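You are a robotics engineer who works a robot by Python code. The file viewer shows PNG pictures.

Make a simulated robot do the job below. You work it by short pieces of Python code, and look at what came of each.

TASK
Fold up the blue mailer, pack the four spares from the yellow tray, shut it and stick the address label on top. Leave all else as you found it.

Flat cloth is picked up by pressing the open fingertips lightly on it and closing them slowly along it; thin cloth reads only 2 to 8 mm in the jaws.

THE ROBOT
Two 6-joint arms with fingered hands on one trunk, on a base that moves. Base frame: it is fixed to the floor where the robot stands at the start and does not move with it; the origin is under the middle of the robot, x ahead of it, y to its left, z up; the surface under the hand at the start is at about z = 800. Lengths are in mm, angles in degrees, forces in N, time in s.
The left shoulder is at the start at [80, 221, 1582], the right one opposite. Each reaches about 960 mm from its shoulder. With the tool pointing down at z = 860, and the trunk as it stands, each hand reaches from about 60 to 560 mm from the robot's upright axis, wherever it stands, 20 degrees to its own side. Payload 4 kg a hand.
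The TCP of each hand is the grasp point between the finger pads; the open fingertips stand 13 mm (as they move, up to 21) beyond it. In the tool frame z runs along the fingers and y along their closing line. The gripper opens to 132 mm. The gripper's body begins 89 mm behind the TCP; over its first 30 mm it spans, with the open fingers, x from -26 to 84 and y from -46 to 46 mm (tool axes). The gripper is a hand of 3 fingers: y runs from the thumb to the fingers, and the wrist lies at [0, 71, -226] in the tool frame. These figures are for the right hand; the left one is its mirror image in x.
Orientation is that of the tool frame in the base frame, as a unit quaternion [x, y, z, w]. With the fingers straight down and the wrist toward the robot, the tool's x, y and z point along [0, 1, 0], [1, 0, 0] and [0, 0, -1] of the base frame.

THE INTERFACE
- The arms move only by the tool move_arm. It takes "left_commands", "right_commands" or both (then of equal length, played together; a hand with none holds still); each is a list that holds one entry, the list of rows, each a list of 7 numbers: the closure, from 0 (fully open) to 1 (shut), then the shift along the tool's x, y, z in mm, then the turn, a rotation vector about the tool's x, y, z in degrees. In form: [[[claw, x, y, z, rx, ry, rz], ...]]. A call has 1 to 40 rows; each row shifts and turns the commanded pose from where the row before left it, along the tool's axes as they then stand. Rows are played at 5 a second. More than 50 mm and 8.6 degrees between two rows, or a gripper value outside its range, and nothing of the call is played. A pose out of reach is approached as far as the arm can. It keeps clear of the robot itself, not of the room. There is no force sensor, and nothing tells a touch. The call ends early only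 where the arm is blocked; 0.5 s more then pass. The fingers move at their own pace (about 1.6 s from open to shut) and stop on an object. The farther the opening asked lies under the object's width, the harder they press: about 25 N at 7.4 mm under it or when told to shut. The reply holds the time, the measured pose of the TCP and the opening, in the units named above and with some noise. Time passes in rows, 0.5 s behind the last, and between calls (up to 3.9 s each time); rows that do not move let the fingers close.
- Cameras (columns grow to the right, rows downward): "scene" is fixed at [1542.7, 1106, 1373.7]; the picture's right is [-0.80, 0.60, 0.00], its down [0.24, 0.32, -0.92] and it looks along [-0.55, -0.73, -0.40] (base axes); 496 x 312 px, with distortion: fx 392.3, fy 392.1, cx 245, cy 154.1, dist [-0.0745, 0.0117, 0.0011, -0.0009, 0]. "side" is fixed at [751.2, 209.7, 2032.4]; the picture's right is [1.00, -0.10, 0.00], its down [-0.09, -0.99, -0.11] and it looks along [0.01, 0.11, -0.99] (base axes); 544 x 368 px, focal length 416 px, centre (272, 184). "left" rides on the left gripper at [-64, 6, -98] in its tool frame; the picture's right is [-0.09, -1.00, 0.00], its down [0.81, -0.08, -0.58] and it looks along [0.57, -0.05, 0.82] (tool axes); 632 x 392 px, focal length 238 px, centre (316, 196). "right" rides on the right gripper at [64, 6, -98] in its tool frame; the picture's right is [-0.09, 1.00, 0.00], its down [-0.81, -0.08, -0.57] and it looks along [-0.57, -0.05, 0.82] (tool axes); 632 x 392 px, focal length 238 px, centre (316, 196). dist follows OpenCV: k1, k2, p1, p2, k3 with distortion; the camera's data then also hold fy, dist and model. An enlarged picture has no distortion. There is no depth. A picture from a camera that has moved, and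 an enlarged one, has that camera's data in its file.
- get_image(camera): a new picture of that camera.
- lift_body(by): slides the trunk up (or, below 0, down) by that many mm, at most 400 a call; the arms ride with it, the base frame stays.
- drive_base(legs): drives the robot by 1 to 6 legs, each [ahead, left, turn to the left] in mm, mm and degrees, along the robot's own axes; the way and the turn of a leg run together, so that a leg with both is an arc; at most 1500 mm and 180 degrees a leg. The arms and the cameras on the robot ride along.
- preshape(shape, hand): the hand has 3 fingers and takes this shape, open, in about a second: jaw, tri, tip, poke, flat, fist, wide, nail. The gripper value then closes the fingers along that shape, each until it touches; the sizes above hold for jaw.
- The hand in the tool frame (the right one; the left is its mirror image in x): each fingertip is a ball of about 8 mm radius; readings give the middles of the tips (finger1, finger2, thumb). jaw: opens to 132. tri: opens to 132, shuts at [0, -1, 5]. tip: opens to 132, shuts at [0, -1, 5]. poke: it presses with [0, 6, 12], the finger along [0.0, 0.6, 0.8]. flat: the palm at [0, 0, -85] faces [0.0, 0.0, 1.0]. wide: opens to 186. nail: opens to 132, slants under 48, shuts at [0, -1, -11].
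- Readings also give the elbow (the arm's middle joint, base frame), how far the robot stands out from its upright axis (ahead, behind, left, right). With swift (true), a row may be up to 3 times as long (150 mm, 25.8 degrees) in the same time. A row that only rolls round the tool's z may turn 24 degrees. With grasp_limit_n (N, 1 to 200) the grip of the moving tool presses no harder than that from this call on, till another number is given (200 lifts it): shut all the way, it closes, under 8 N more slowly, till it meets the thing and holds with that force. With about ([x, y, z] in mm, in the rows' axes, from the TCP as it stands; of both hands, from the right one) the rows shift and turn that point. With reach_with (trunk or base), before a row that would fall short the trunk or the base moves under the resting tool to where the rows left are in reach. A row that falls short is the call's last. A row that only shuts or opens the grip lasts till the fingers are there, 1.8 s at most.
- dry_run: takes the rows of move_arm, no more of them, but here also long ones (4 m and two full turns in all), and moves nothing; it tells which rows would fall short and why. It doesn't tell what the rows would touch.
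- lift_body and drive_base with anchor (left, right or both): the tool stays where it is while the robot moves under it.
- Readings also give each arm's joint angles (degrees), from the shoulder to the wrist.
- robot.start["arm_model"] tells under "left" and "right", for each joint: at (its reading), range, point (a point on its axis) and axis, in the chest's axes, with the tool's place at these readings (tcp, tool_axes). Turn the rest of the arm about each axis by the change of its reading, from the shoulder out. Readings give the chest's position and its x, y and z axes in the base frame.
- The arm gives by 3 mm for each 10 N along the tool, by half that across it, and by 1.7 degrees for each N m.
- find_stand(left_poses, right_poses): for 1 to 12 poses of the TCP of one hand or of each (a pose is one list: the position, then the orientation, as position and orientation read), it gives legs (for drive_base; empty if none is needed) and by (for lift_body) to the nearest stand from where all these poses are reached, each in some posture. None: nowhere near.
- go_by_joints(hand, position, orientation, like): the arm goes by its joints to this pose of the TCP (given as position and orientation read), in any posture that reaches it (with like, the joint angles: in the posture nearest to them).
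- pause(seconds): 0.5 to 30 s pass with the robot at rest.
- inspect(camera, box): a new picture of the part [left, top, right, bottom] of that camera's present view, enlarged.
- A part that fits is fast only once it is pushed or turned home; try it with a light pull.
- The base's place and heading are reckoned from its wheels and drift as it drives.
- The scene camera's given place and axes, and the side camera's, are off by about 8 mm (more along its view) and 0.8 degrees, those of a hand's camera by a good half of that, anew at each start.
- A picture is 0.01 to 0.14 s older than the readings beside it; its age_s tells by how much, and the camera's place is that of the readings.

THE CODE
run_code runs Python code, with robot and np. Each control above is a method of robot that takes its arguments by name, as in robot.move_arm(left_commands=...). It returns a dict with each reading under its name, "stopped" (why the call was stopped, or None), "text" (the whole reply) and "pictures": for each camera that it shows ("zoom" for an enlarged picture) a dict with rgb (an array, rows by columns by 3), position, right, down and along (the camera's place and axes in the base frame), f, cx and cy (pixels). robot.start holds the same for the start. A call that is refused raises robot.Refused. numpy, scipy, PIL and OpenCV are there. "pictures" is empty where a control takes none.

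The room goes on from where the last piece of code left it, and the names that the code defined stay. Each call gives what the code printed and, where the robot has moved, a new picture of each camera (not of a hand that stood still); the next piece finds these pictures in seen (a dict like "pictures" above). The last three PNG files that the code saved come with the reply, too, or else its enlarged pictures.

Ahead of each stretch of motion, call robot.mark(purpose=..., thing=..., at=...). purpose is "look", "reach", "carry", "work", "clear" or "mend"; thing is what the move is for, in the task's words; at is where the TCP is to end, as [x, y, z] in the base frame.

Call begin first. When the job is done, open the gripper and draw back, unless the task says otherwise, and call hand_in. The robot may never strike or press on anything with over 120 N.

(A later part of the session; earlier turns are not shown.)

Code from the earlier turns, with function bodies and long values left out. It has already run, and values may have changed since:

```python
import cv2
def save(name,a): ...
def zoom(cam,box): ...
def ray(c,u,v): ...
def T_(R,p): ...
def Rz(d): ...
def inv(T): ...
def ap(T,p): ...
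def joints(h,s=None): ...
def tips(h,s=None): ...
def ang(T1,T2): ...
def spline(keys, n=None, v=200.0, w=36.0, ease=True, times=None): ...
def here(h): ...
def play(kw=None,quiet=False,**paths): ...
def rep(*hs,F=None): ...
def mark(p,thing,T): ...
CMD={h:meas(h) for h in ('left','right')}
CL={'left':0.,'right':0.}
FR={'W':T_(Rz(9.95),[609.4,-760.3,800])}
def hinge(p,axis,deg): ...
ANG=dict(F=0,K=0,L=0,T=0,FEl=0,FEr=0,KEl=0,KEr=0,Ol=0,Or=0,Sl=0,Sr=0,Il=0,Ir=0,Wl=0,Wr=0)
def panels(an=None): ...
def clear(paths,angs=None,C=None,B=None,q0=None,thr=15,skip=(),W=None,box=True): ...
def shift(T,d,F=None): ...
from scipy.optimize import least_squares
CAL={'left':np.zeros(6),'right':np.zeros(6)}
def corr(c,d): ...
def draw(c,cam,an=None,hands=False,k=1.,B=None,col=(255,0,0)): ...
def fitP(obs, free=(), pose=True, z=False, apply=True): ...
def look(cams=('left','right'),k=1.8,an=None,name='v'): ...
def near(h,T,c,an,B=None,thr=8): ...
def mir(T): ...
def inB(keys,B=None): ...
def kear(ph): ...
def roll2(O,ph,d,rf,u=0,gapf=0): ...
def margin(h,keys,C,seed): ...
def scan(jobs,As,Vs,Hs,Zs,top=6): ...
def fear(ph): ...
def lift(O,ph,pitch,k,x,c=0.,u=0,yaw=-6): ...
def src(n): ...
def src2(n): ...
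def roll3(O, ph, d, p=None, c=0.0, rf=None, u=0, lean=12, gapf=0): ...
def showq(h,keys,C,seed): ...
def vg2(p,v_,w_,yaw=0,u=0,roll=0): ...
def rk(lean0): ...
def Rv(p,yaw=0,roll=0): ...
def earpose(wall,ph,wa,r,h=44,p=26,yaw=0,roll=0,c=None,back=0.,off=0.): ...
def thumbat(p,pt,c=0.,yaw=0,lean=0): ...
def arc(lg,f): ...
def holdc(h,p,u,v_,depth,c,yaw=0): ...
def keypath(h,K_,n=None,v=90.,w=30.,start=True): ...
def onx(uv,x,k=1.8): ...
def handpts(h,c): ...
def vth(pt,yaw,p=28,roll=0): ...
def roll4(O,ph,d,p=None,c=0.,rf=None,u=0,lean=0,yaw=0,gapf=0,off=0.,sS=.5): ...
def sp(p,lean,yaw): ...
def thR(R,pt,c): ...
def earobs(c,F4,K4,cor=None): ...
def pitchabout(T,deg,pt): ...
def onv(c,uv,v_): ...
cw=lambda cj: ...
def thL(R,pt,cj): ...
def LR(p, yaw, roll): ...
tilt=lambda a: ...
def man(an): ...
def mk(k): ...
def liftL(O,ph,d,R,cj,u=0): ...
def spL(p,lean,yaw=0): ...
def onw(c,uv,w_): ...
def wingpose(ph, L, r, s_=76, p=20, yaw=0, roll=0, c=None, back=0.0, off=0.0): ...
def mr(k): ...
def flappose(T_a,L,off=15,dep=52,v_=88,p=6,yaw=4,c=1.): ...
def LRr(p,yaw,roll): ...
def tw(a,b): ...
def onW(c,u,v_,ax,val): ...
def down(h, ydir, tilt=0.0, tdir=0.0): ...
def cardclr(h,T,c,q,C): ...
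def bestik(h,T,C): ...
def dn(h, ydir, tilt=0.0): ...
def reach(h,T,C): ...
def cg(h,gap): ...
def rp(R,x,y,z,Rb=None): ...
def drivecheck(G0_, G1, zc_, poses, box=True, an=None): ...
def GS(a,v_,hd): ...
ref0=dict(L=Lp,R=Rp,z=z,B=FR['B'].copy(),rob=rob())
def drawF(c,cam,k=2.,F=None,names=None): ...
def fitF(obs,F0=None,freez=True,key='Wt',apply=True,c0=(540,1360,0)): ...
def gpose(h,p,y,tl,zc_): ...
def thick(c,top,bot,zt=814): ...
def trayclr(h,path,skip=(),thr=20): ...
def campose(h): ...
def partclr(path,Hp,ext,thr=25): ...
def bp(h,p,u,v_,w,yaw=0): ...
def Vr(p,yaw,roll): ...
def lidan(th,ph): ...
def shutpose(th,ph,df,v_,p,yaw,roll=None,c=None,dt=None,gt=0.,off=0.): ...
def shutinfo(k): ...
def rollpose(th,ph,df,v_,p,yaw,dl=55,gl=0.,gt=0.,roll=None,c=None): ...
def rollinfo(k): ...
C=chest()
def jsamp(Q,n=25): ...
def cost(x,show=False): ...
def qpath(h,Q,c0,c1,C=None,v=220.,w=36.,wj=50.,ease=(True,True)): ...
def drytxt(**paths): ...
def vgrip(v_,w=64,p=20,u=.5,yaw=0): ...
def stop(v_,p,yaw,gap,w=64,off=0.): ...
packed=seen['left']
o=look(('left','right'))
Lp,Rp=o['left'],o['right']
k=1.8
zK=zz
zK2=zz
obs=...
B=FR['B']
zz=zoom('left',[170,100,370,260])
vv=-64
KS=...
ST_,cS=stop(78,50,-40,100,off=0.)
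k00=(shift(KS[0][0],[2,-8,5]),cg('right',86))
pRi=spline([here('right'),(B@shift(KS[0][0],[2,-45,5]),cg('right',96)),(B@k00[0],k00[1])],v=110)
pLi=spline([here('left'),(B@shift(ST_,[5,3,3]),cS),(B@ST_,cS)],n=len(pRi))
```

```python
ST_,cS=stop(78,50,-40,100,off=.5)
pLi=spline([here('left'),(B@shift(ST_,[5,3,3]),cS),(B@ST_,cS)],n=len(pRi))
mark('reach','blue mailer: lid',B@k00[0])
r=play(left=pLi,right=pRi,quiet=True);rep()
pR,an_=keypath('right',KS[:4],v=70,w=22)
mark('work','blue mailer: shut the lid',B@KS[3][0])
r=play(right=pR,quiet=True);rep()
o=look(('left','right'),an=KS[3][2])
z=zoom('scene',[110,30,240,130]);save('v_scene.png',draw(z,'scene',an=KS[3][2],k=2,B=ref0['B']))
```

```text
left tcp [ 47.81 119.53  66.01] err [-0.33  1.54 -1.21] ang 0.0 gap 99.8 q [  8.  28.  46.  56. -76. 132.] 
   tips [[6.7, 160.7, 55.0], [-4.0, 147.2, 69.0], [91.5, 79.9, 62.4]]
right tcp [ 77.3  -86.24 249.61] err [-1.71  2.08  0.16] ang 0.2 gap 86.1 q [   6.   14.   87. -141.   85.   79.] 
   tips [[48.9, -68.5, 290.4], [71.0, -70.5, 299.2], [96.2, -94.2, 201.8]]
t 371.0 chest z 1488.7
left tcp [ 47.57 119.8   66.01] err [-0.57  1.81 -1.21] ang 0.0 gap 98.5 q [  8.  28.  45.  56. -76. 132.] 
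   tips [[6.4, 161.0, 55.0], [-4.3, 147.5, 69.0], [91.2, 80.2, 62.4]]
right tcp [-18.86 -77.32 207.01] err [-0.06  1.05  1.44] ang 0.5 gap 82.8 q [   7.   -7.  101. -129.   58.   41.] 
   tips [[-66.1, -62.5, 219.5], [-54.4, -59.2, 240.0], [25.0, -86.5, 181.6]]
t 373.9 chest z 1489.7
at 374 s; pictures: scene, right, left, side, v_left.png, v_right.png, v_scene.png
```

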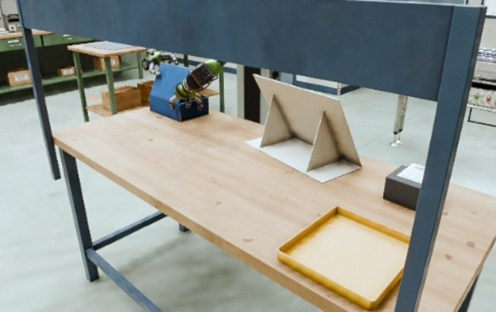

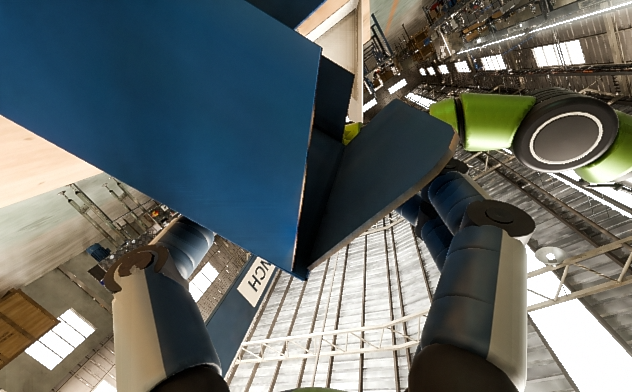

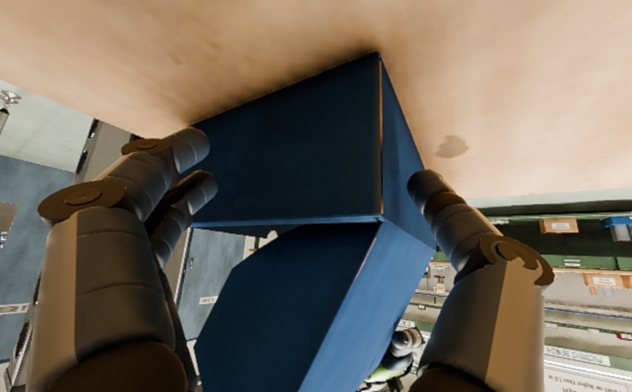

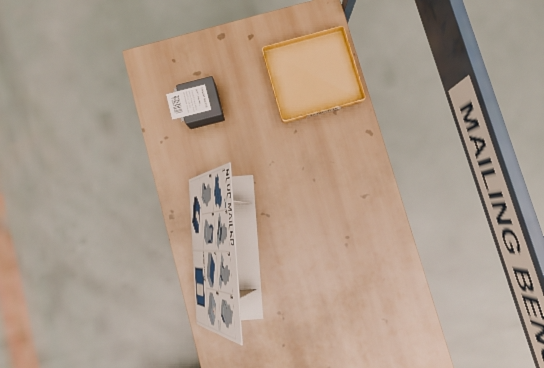

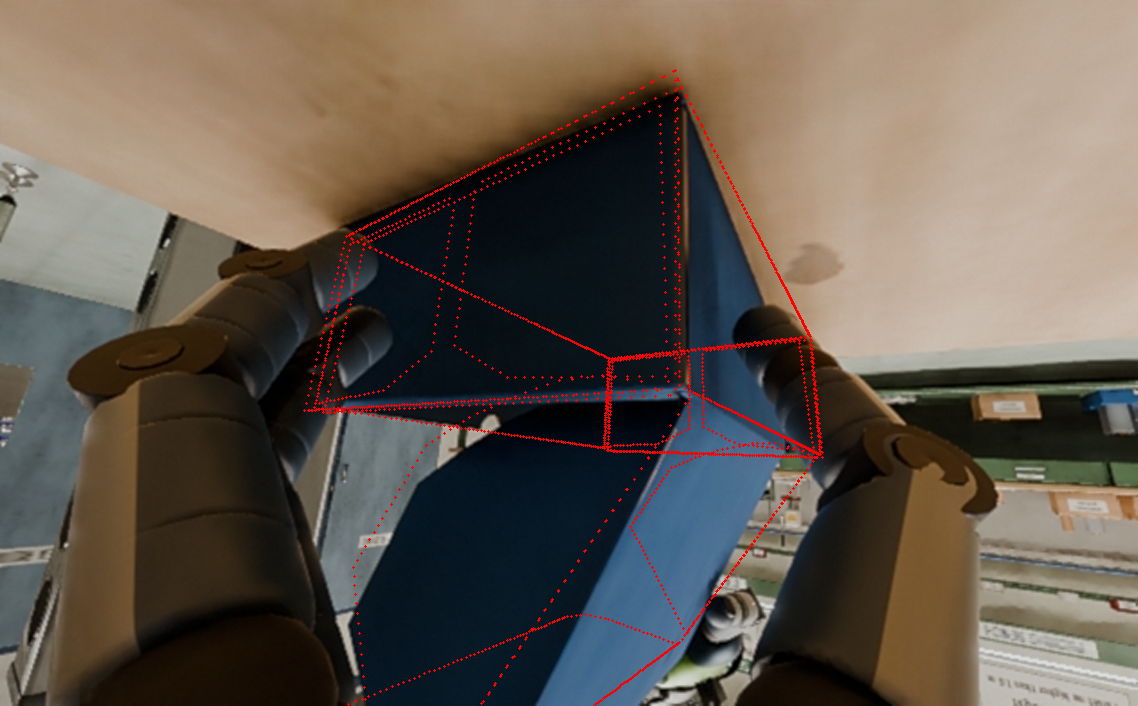

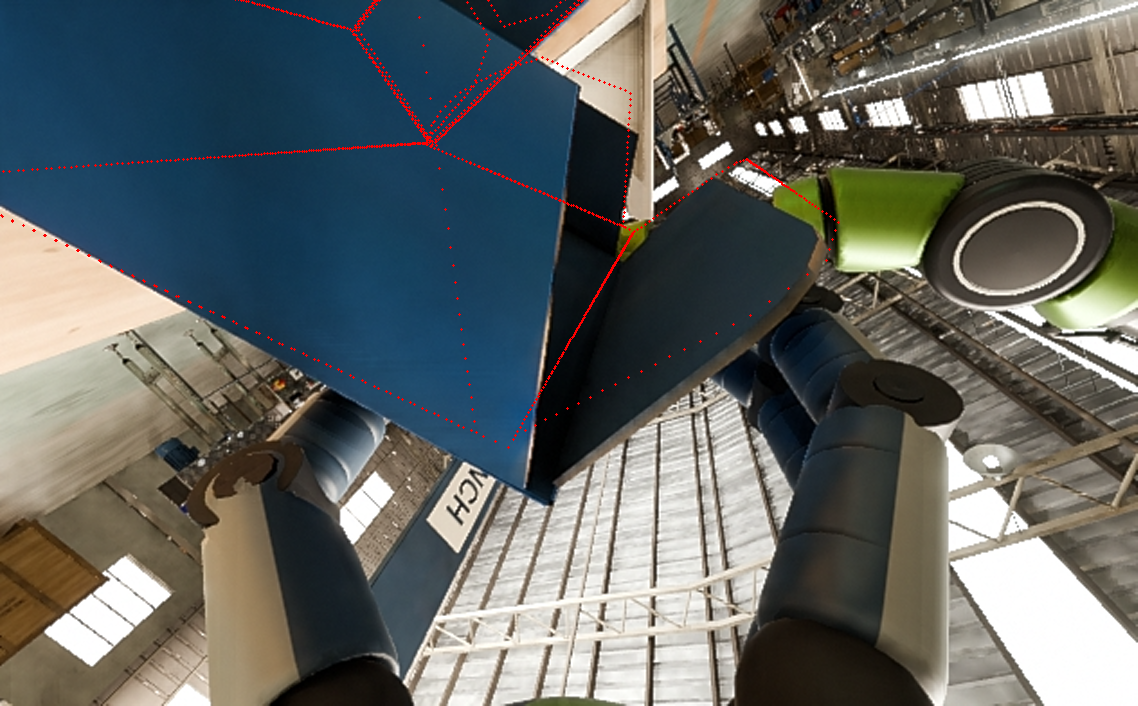

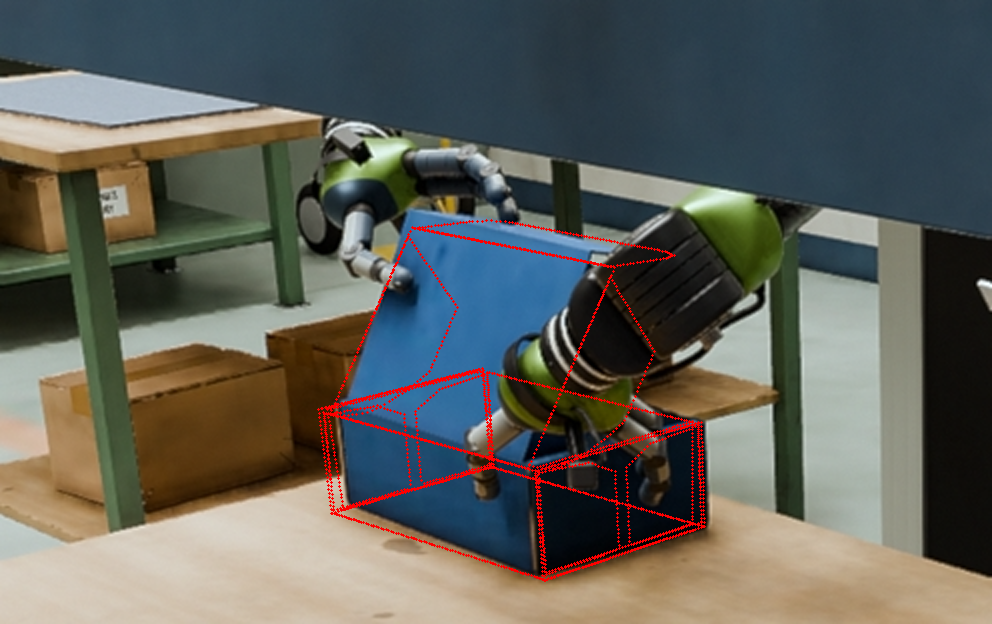

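```python
B_sq=FR['B'].copy();SC=B_sq@inv(ref0['B'])
def scn(c):
    c=dict(corr(c,CAL['scene']));R=SC[:3,:3]
    c['position']=ap(SC,c['position'])
    for n in('right','down','along'): c[n]=R@np.array(c[n])
    return c
CAL['id']=np.zeros(6)
def fit6(obs,free=(),an0=None,tilt=True,apply=False):
    an0=dict(ANG,**(an0 or {}));a0=np.array([an0[k] for k in free],float);B0=FR['B'].copy()
    def mk_(x):
        B_=B0@T_(Rz(x[2]),[x[0],x[1],0])
        if tilt: B_=B_@hinge((-82 if x[3]>0 else 82,0,0),(0,-1,0),x[3])@hinge((0,-124 if x[4]>0 else 124,0),(1,0,0),x[4])
        return B_,dict(an0,**dict(zip(free,x[5:])))
    def f(x):
        B_,an=mk_(x);pan=panels(an);r=[]
        for c,cam,uv,k_,p in obs:
            o_,d=ray(corr(c,CAL[cam]),*uv);P=ap(B_@pan[k_][0],np.r_[p,0.][:3]);r.append(np.cross(P-o_,d)*(.6 if cam=='id' else 1))
        return np.r_[np.ravel(r),x[:3]*.02,x[3:5]*.2,(x[5:]-a0)*.01]
    s=least_squares(f,np.r_[0,0,0,.1,.1,a0]);B_,an=mk_(s.x)
    print('fit6 du dv yaw pitch roll',s.x[:5].round(1),{k_:round(float(an[k_]),1) for k_ in free},'res',np.linalg.norm(s.fun[:3*len(obs)].reshape(-1,3),axis=1).round(1))
    D=inv(B_sq)@B_;print(' from square:',D[:3,3].round(1),'yaw %.1f'%np.degrees(np.arctan2(D[1,0],D[0,0])))
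    return B_,an
Lp,Rp=o['left'],o['right'];k=1.8;Z=scn(z)
obs=[(Lp,'left',(681/k,91/k),'B',(83,124.5)),(Lp,'left',(683/k,386/k),'Ol',(82.5,208,-.8)),(Lp,'left',(690/k,398/k),'L',(164,114,-.8)),(Lp,'left',(783/k,448/k),'L',(164,-114,-.8)),(Lp,'left',(417/k,484/k),'Wl',(234,187.5)),(Lp,'left',(349/k,624/k),'Wl',(291,187.5)),
(Rp,'right',(551/k,503/k),'L',(324,-114,-.8)),(Rp,'right',(579/k,87/k),'Wr',(291,-187.5)),(Rp,'right',(637/k,135/k),'Wl',(291,187.5)),(Rp,'right',(716/k,180/k),'T',(401,88)),(Rp,'right',(820/k,232/k),'T',(401,-88)),(Rp,'right',(619/k,260/k),'L',(324,114)),
(Z,'id',(349/2,507/2),'B',(83,-124.5)),(Z,'id',(541/2,573/2),'B',(83,124.5)),(Z,'id',(409/2,210/2),'L',(324,-114)),(Z,'id',(709/2,525/2),'B',(-83,124.5))]
B1,an1=fit6(obs,free=('L','T','Wl','Wr'),an0=dict(L=30,T=57))
pan=panels(an1)
print('thumb on lid',ap(inv(B1@pan['L'][0]),tips('right')[2]),'finger on flap',ap(inv(B1@pan['T'][0]),tips('right')[:2]),'left thumb',ap(inv(B1),tips('left')))
save('a.png',draw(Lp,'left',an1,k=1.8,B=B1));save('b.png',draw(Rp,'right',an1,k=1.8,B=B1));save('c.png',draw(Z,'id',an1,k=2,B=B1))
```

```text
fit6 du dv yaw pitch roll [-12.9  -1.1  -4.8  -0.3  -0. ] {'L': 27.6, 'T': 74.1, 'Wl': 92.6, 'Wr': 98.4} res [1.7 2.3 1.5 4.2 1.8 3.1 3.  0.  1.5 0.6 0.4 1.7 1.3 1.9 0.8 1.2]
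 from square: [-12.9  -1.1   0.5] yaw -4.8
thumb on lid [269.68 -81.87 -12.27] finger on flap [[380.84 -65.69  -6.61]
 [365.56 -61.33 -24.48]] left thumb [[  5.33 163.18  54.56]
 [ -4.28 148.79  68.48]
 [ 96.58  89.79  62.44]]
at 374 s; pictures: a.png, b.png, c.png
```

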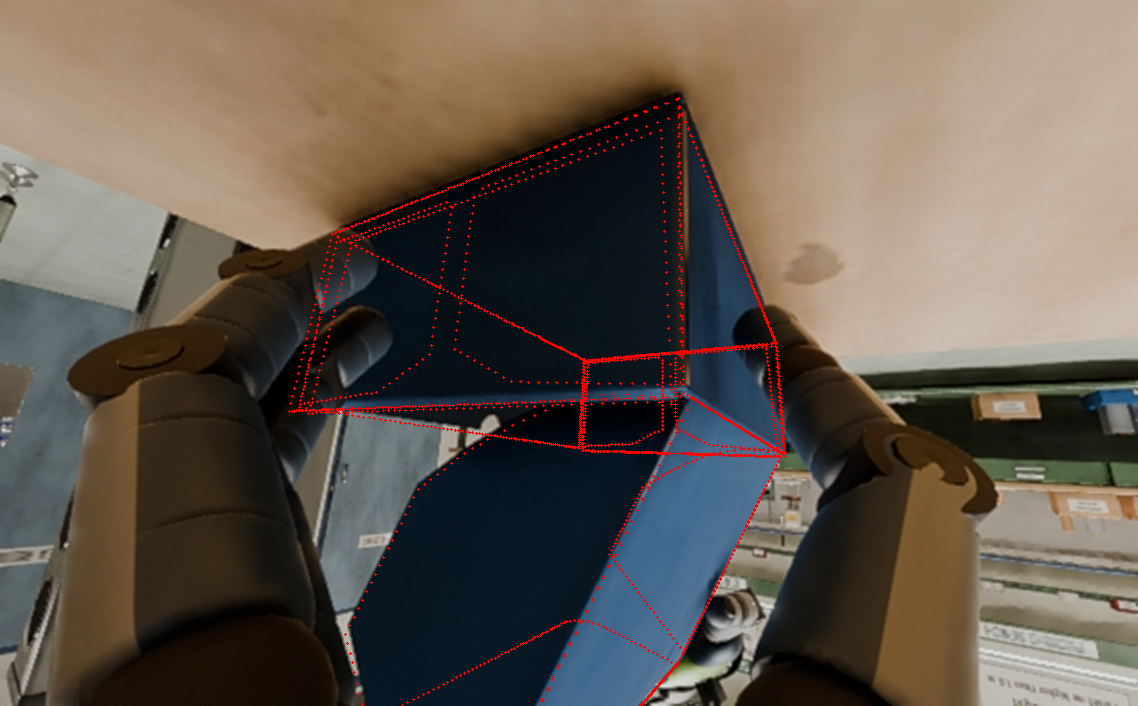

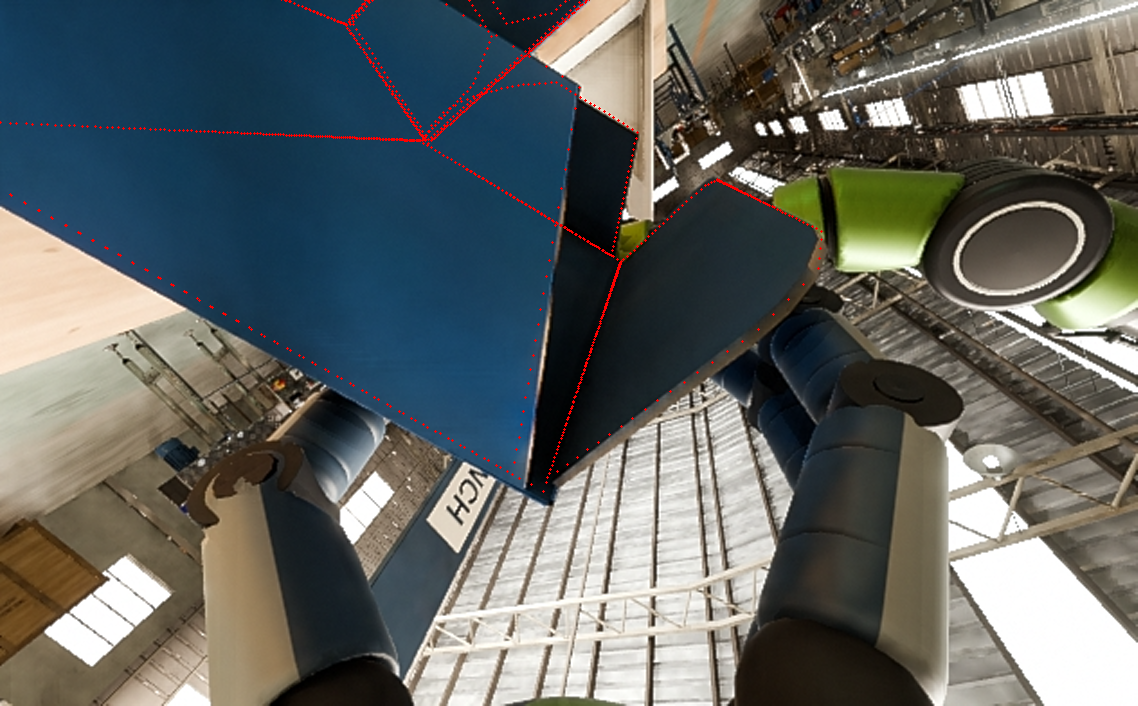

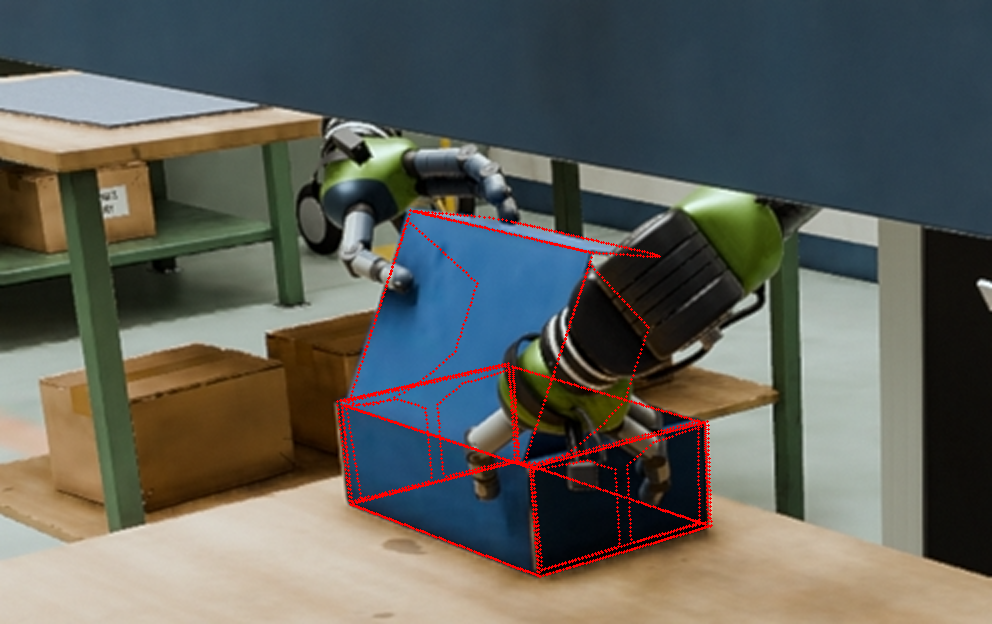

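```python
za=zoom('left',[250,180,410,280]);save('a.png',cv2.resize(za['rgb'],None,fx=1.8,fy=1.8,interpolation=cv2.INTER_CUBIC))
zb=zoom('scene',[145,75,215,120]);save('b.png',cv2.resize(zb['rgb'],None,fx=2,fy=2,interpolation=cv2.INTER_CUBIC))
g_=lambda im:(255*(im/255.)**.5).astype(np.uint8)
save('c.png',cv2.resize(g_(Rp['rgb']),None,fx=1.8,fy=1.8,interpolation=cv2.INTER_CUBIC))
```

```text
at 374 s; pictures: a.png, b.png, c.png
```

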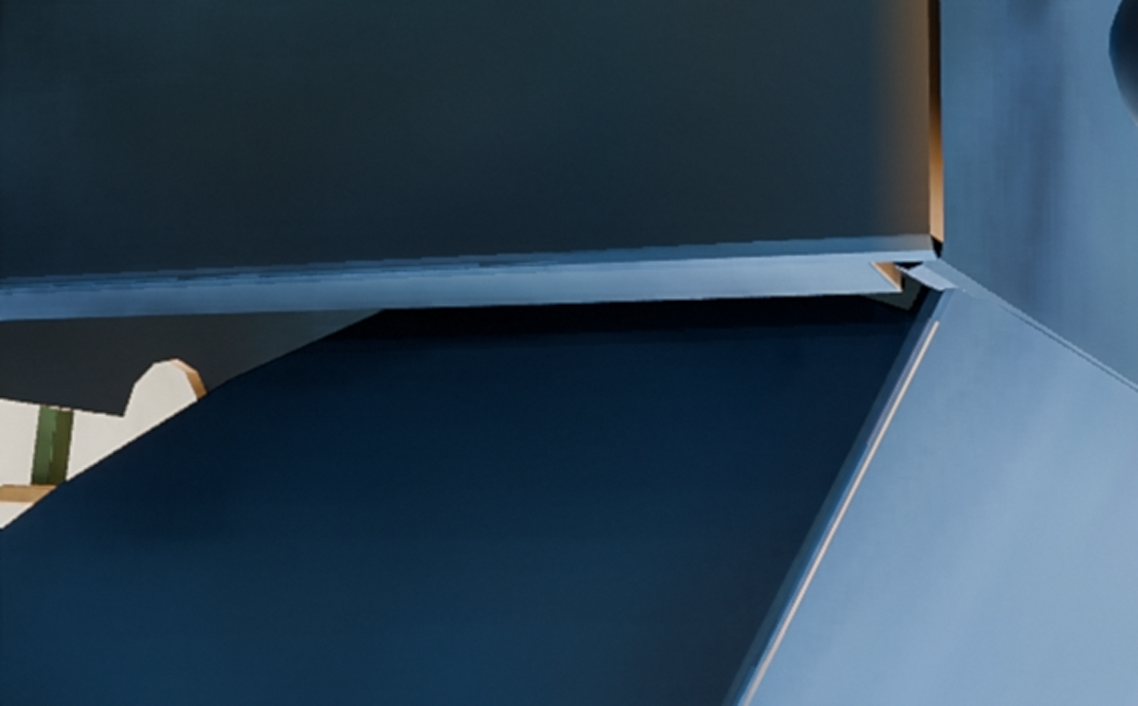

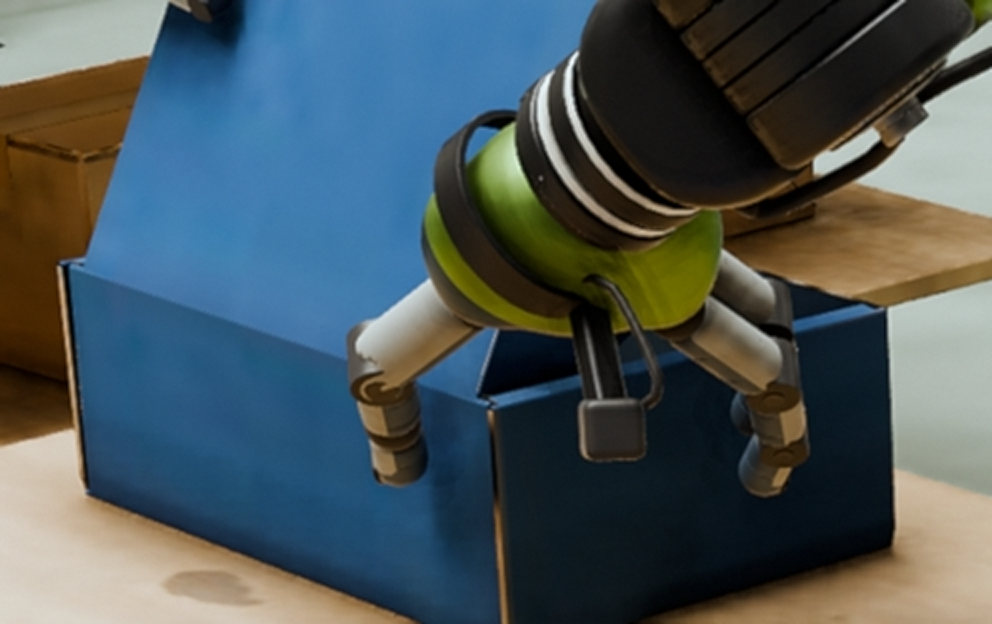

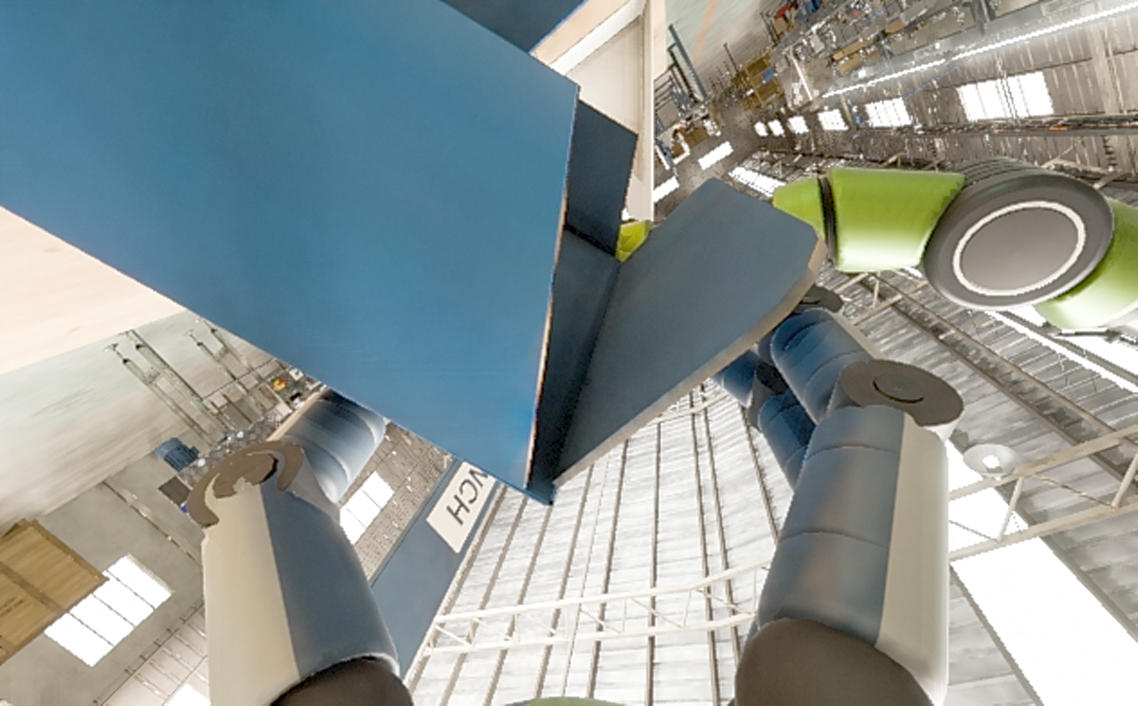

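```python
D=inv(B_sq)@B1;B1f=B_sq@T_(Rz(np.degrees(np.arctan2(D[1,0],D[0,0]))),[D[0,3],D[1,3],0]);FR['B']=B1f;B=B1f
ANG.update(Wl=92.6,Wr=93)
cur=inv(B)@CMD['right'];print(cur[:3,2],np.degrees(np.arctan2(cur[0,2],cur[1,2])),np.degrees(np.arcsin(-cur[2,2])),cur[:3,3],CL['right'])
k_=shutpose(27.6,74,56.5,-66,14,3.2,dt=54,gt=2.5);shutinfo(k_);print((cur[:3,3]-k_[0][:3,3]).round(1),ang(cur,k_[0]))
vv=-66
KS=[shutpose(36,78,56,vv,14.5,4,dt=54,gt=1),shutpose(45,85,55,vv,15,5,dt=54,gt=.5),shutpose(51,96,53,vv,16,6,dt=54),shutpose(55,106,51,vv,16,7,dt=54),shutpose(58,110,50,vv,16,7,dt=54),shutpose(62,110,50,vv,16,7,dt=54),shutpose(66,108,50,vv,16,7,dt=54)]
for k_ in KS: shutinfo(k_)
ST_,cS=stop(88,50,-44.8,100,off=0.);print((B@ST_)[:3,3]-CMD['left'][:3,3],ang(B@ST_,CMD['left']))
```

```text
[ 0.05  0.97 -0.24] 3.1669772932952847 14.0 [  0.67 -77.47 205.57] 0.38144765639684514
L28 T74 tcp [ -0. -77. 208.] roll -31 c 0.36 n [ 0.71 -0.66  0.25] nail 4.8 thumb d54 g2 tip [-68. 208.] ['L-thtip 2', 'T-f1tip -0', 'Wr-th 7']
[ 1.2 -0.7 -2. ] 1.2616978578269058
L36 T78 tcp [-18. -75. 192.] roll -21 c 0.39 n [ 0.67 -0.69  0.26] nail 4.6 thumb d54 g1 tip [-82. 180.] ['L-thtip 0', 'T-f1tip -0', 'Wr-th 7']
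L45 T85 tcp [-32. -73. 172.] roll -9 c 0.43 n [ 0.61 -0.75  0.25] nail 4.1 thumb d54 g0 tip [-90. 146.] ['L-thtip -0', 'T-f1tip -0', 'Wr-th 9']
L51 T96 tcp [-37. -71. 156.] roll 1 c 0.49 n [ 0.51 -0.83  0.23] nail 3.3 thumb d54 g-0 tip [-84. 118.] ['L-thtip -1', 'T-f1tip -0']
L55 T106 tcp [-38. -70. 146.] roll 8 c 0.55 n [ 0.41 -0.89  0.2 ] nail 2.3 thumb d54 g-0 tip [-74. 101.] ['L-thtip -1', 'T-f1tip -0']
L58 T110 tcp [-40. -69. 140.] roll 12 c 0.57 n [ 0.37 -0.91  0.17] nail 1.7 thumb d54 g0 tip [-70.  91.] ['L-thtip -1', 'T-f1tip -0']
L62 T110 tcp [-44. -68. 131.] roll 16 c 0.57 n [ 0.37 -0.92  0.15] nail 1.6 thumb d54 g-0 tip [-70.  81.] ['L-thtip -1', 'T-f1tip -0']
L66 T108 tcp [-47. -68. 122.] roll 20 c 0.56 n [ 0.4  -0.91  0.15] nail 1.6 thumb d54 g-0 tip [-72.  70.] ['F-f1 8', 'L-thtip -1', 'T-f1tip -0']
[-0.99  7.6   0.  ] 9.633022706704716
at 374 s; pictures: none, as the robot has not moved
```

```python
TLs=shift(CMD['left'],[-5,0,0],B)
pR,an_=keypath('right',KS[:3],v=60,w=20)
pL=spline([here('left'),(TLs,cS)],n=3)
clear(dict(left=pL,right=pR),an_,thr=10,skip=('B',))
mark('work','blue mailer: shut the lid',B@KS[2][0])
r=play(left=pL,right=pR,quiet=True);rep()
def lookall(an):
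    global o,z,Lp,Rp,Z
    o=look(('left','right'),an=an);Lp,Rp=o['left'],o['right']
    z=zoom('scene',[125,45,235,130]);Z=scn(z);save('v_scene.png',draw(Z,'id',an=an,k=2))
lookall(KS[2][2])
```

```text
left n 10 max err 0.0 qmin [  8.  28.  44.  56. -76. 131.] qmax [  8.  29.  45.  56. -76. 132.] end [  8.  28.  45.  56. -76. 132.] maxstep 1
right n 10 max err 0.0 qmin [   7.  -14.   93. -128.   44.  -14.] qmax [  7.  -8. 100. -97.  57.  38.] end [  7. -14.  93. -97.  44. -14.] maxstep 7
  near: l fing-K 3@2; l tip-K 0@2; l fing-L 8@8; r fing-L 1@4; r tip-L -1@8; r fing-T 3@9; r tip-T -0@9; r fing-Wr 8@3
left tcp [ 44.46 125.24  67.21] err [-1.36  1.41 -0.01] ang 0.1 gap 100.6 q [  8.  27.  47.  56. -76. 133.] 
   tips [[-0.0, 162.8, 56.3], [-9.5, 148.4, 70.3], [91.5, 89.1, 64.3]]
right tcp [-38.68 -70.7  159.31] err [-1.23  0.52  2.82] ang 0.5 gap 68.4 q [  7. -14.  95. -97.  45. -13.] 
   tips [[-80.8, -65.0, 146.0], [-79.1, -59.0, 168.6], [4.8, -71.5, 158.1]]
t 376.6 chest z 1489.8
at 377 s; pictures: scene, right, left, side, v_left.png, v_right.png, v_scene.png
```

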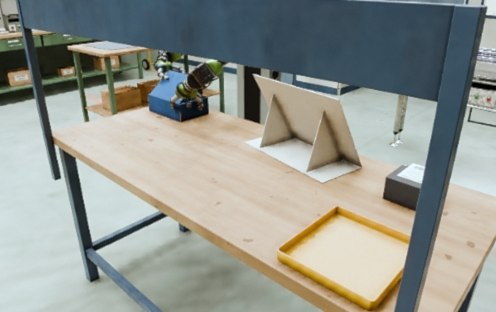

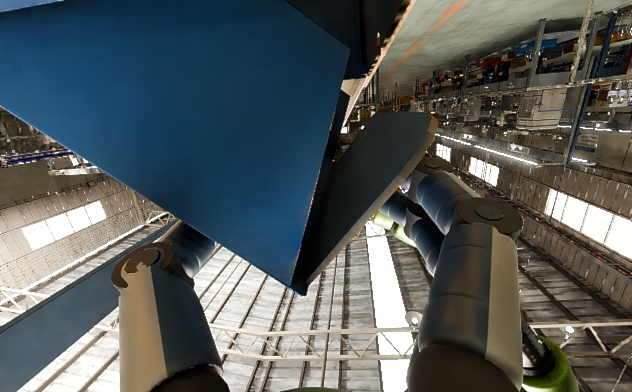

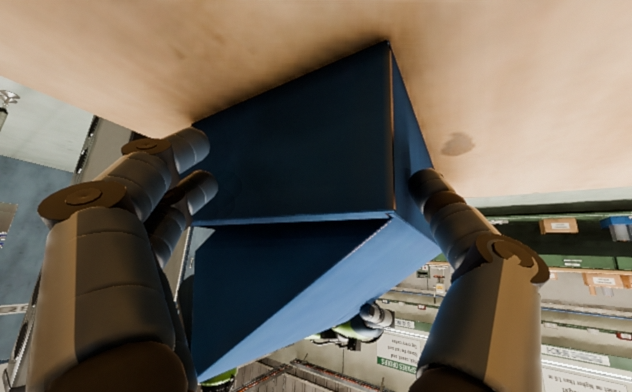

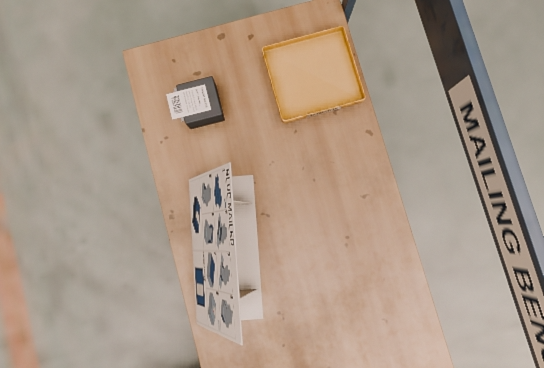

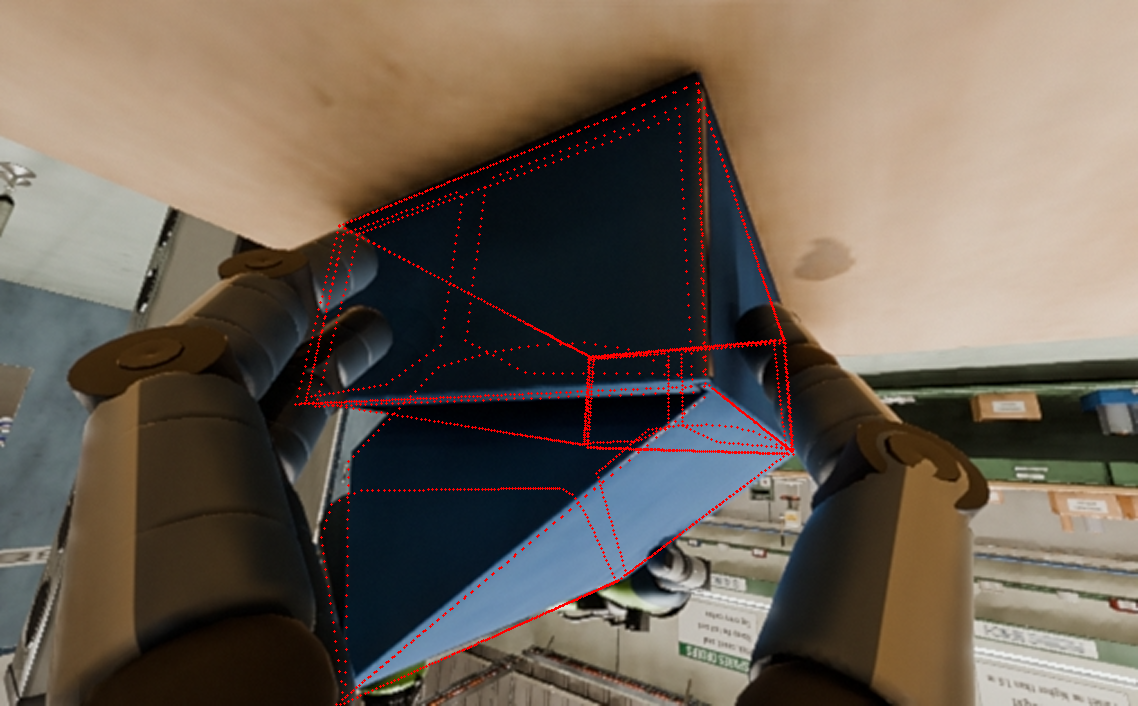

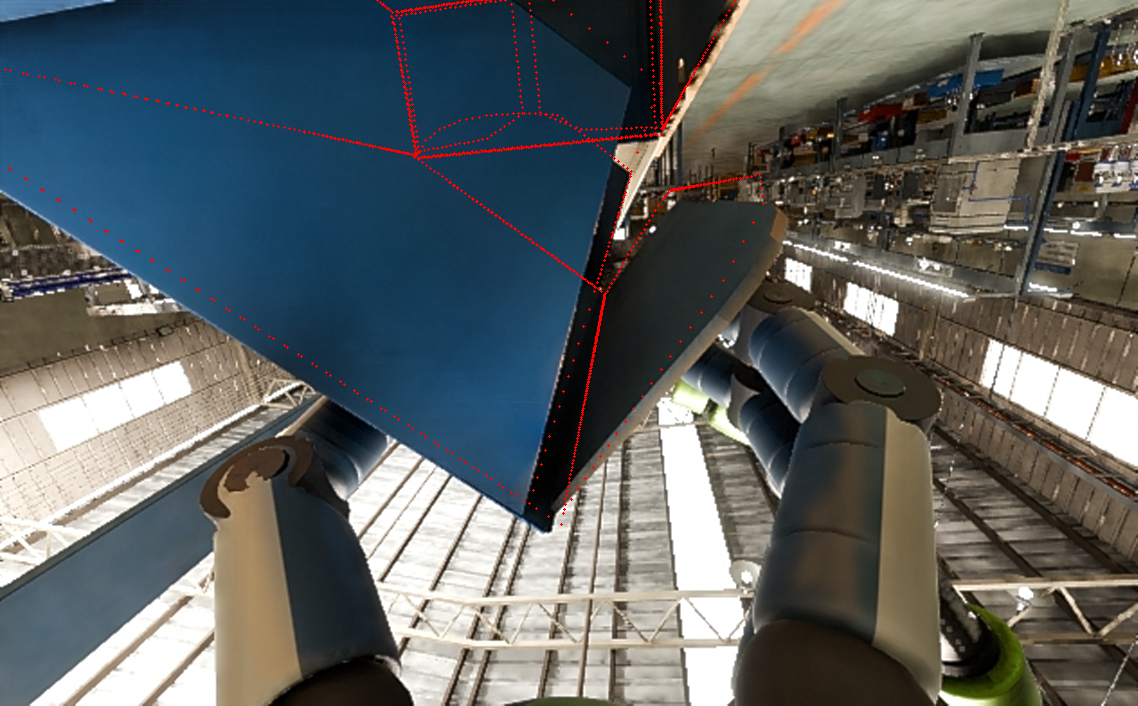

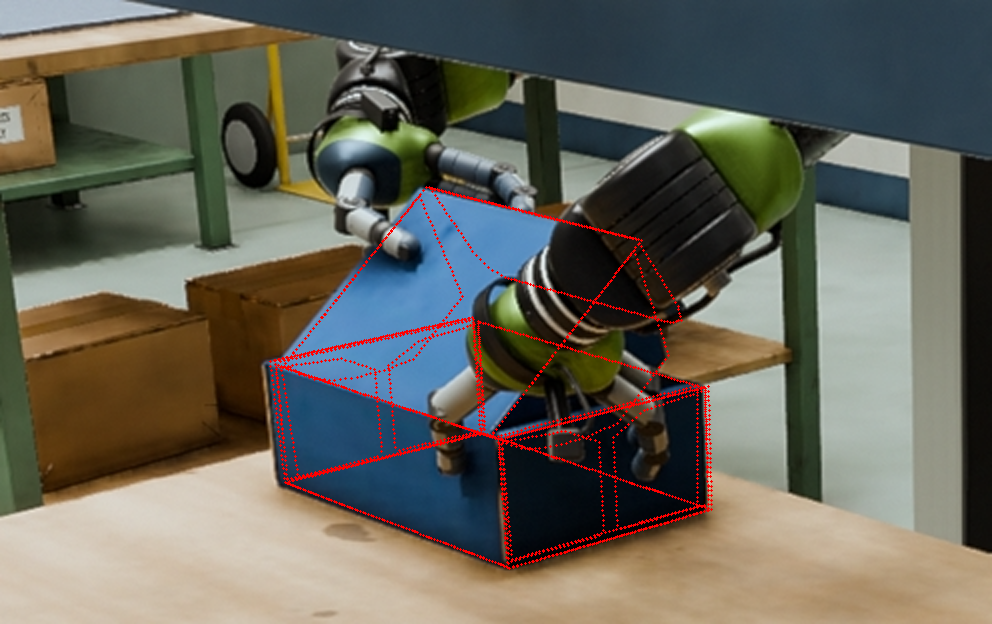

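```python
obs=[(Lp,'left',(697/k,72/k),'B',(83,124.5)),(Lp,'left',(708/k,378/k),'Ol',(82.5,208,-.8)),(Lp,'left',(706/k,391/k),'L',(164,114,-.8)),(Lp,'left',(350/k,459/k),'Wl',(291,187.5)),(Lp,'left',(357/k,693/k),'L',(324,114,-.8)),
(Rp,'right',(549/k,531/k),'L',(324,-114,-.8)),(Rp,'right',(631/k,91/k),'Wr',(291,-187.5)),(Rp,'right',(630/k,172/k),'Wl',(291,187.5)),(Rp,'right',(676/k,202/k),'T',(401,88)),(Rp,'right',(778/k,204/k),'T',(401,-88)),
(Z,'id',(277/2,486/2),'B',(83,-124.5)),(Z,'id',(510/2,567/2),'B',(83,124.5)),(Z,'id',(424/2,187/2),'L',(324,-114)),(Z,'id',(709/2,510/2),'B',(-83,124.5))]
B1,an1=fit6(obs,free=('L','T','Wl','Wr'),an0=dict(L=50,T=95))
def contacts(B1,an1):
    pan=panels(an1)
    print('thumb on lid',ap(inv(B1@pan['L'][0]),tips('right')[2]).round(1),'fingers on flap',ap(inv(B1@pan['T'][0]),tips('right')[:2]).round(1).tolist(),'left thumb',ap(inv(B1),tips('left')[2]).round(1),'flap tip',ap(pan['T'][0],[401,0,0]).round(1))
contacts(B1,an1)
save('b.png',draw(Rp,'right',an1,k=1.8,B=B1))
```

```text
fit6 du dv yaw pitch roll [ 1.4 -2.4  0.8 -0.2  0. ] {'L': 51.2, 'T': 90.4, 'Wl': 90.3, 'Wr': 97.2} res [3.6 2.  2.8 1.  5.5 2.  0.8 1.  3.2 1.2 1.5 0.9 1.8 1.2]
 from square: [-11.8  -3.7   0.3] yaw -4.1
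thumb on lid [274.  -69.1  -8.8] fingers on flap [[378.4, -61.4, -9.1], [359.6, -55.5, -21.8]] left thumb [91.2 90.3 64.3] flap tip [-90.5   0.  122. ]
at 377 s; pictures: b.png
```

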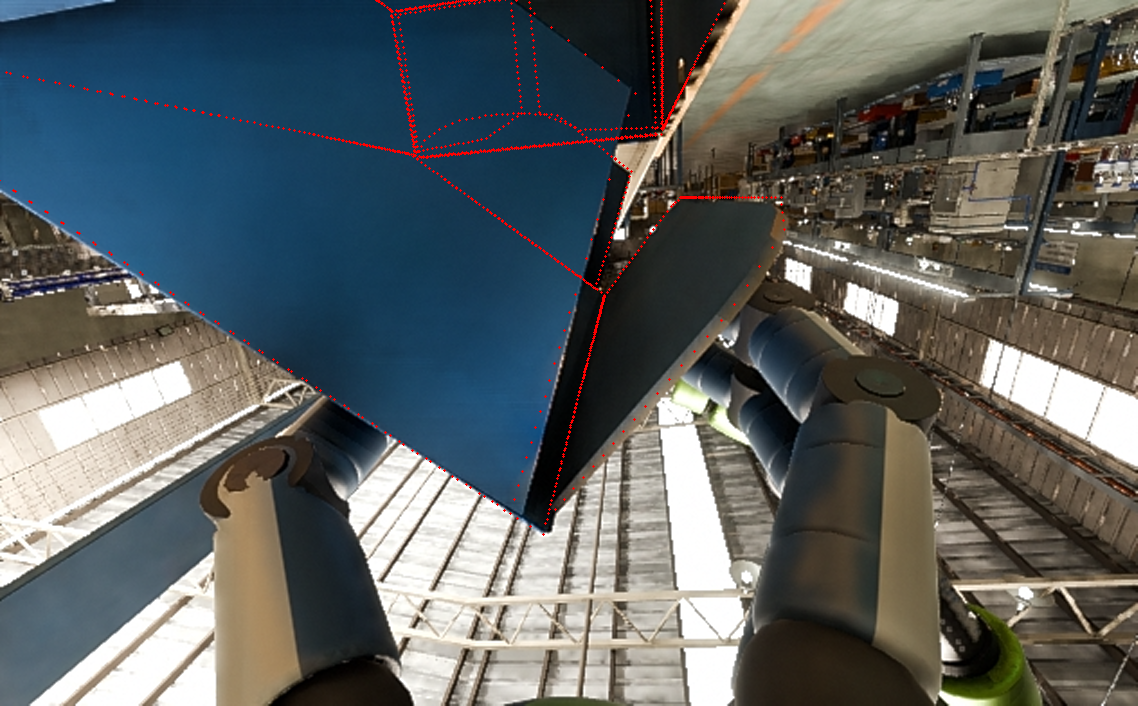

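```python
def flat(B1):
    D=inv(B_sq)@B1;return B_sq@T_(Rz(np.degrees(np.arctan2(D[1,0],D[0,0]))),[D[0,3],D[1,3],0])
FR['B']=B=flat(B1);ANG.update(Wl=91,Wr=94)
cur=inv(B)@CMD['right'];k_=shutpose(51.5,96,53.5,-62,16,6.8,dt=51);shutinfo(k_);print((cur[:3,3]-k_[0][:3,3]).round(1),ang(cur,k_[0]),CL['right'])
KS=[shutpose(54,106,52,-62,16,7,dt=51),shutpose(57,117,50,-62,16,7,dt=51)]
for k_ in KS: shutinfo(k_)
pR,an_=keypath('right',KS,v=45,w=15)
r=play(right=pR,quiet=True);rep()
lookall(dict(L=57,T=110))
```

```text
L52 T96 tcp [-40. -67. 156.] roll 3 c 0.50 n [ 0.53 -0.81  0.24] nail 3.5 thumb d51 g-0 tip [-85. 117.] ['L-thtip -1', 'T-f1tip -0']
[-0.1 -1.   0.3] 2.1959015604472847 0.49138656637780115
L54 T106 tcp [-39. -66. 149.] roll 9 c 0.56 n [ 0.44 -0.87  0.2 ] nail 2.5 thumb d51 g0 tip [-74. 104.] ['L-thtip -1', 'T-f1tip -0']
L57 T117 tcp [-38. -64. 141.] roll 16 c 0.62 n [ 0.33 -0.93  0.15] nail 1.2 thumb d51 g-0 tip [-60.  93.] ['L-thtip -1', 'T-f1tip -0']
left tcp [ 45.12 127.04  67.21] err [-1.05  1.37 -0.01] ang 0.3 gap 101.3 q [  8.  27.  48.  56. -76. 133.] 
   tips [[1.0, 165.1, 56.4], [-8.6, 150.8, 70.3], [90.7, 90.5, 63.7]]
right tcp [-41.21 -64.2  142.31] err [-3.46 -0.03  0.93] ang 0.3 gap 54.1 q [  7. -12.  87. -80.  49. -40.] 
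   tips [[-78.9, -61.2, 118.7], [-74.3, -55.6, 144.3], [-9.4, -62.5, 149.2]]
t 379.1 chest z 1489.8
at 380 s; pictures: scene, right, side, v_left.png, v_right.png, v_scene.png
```

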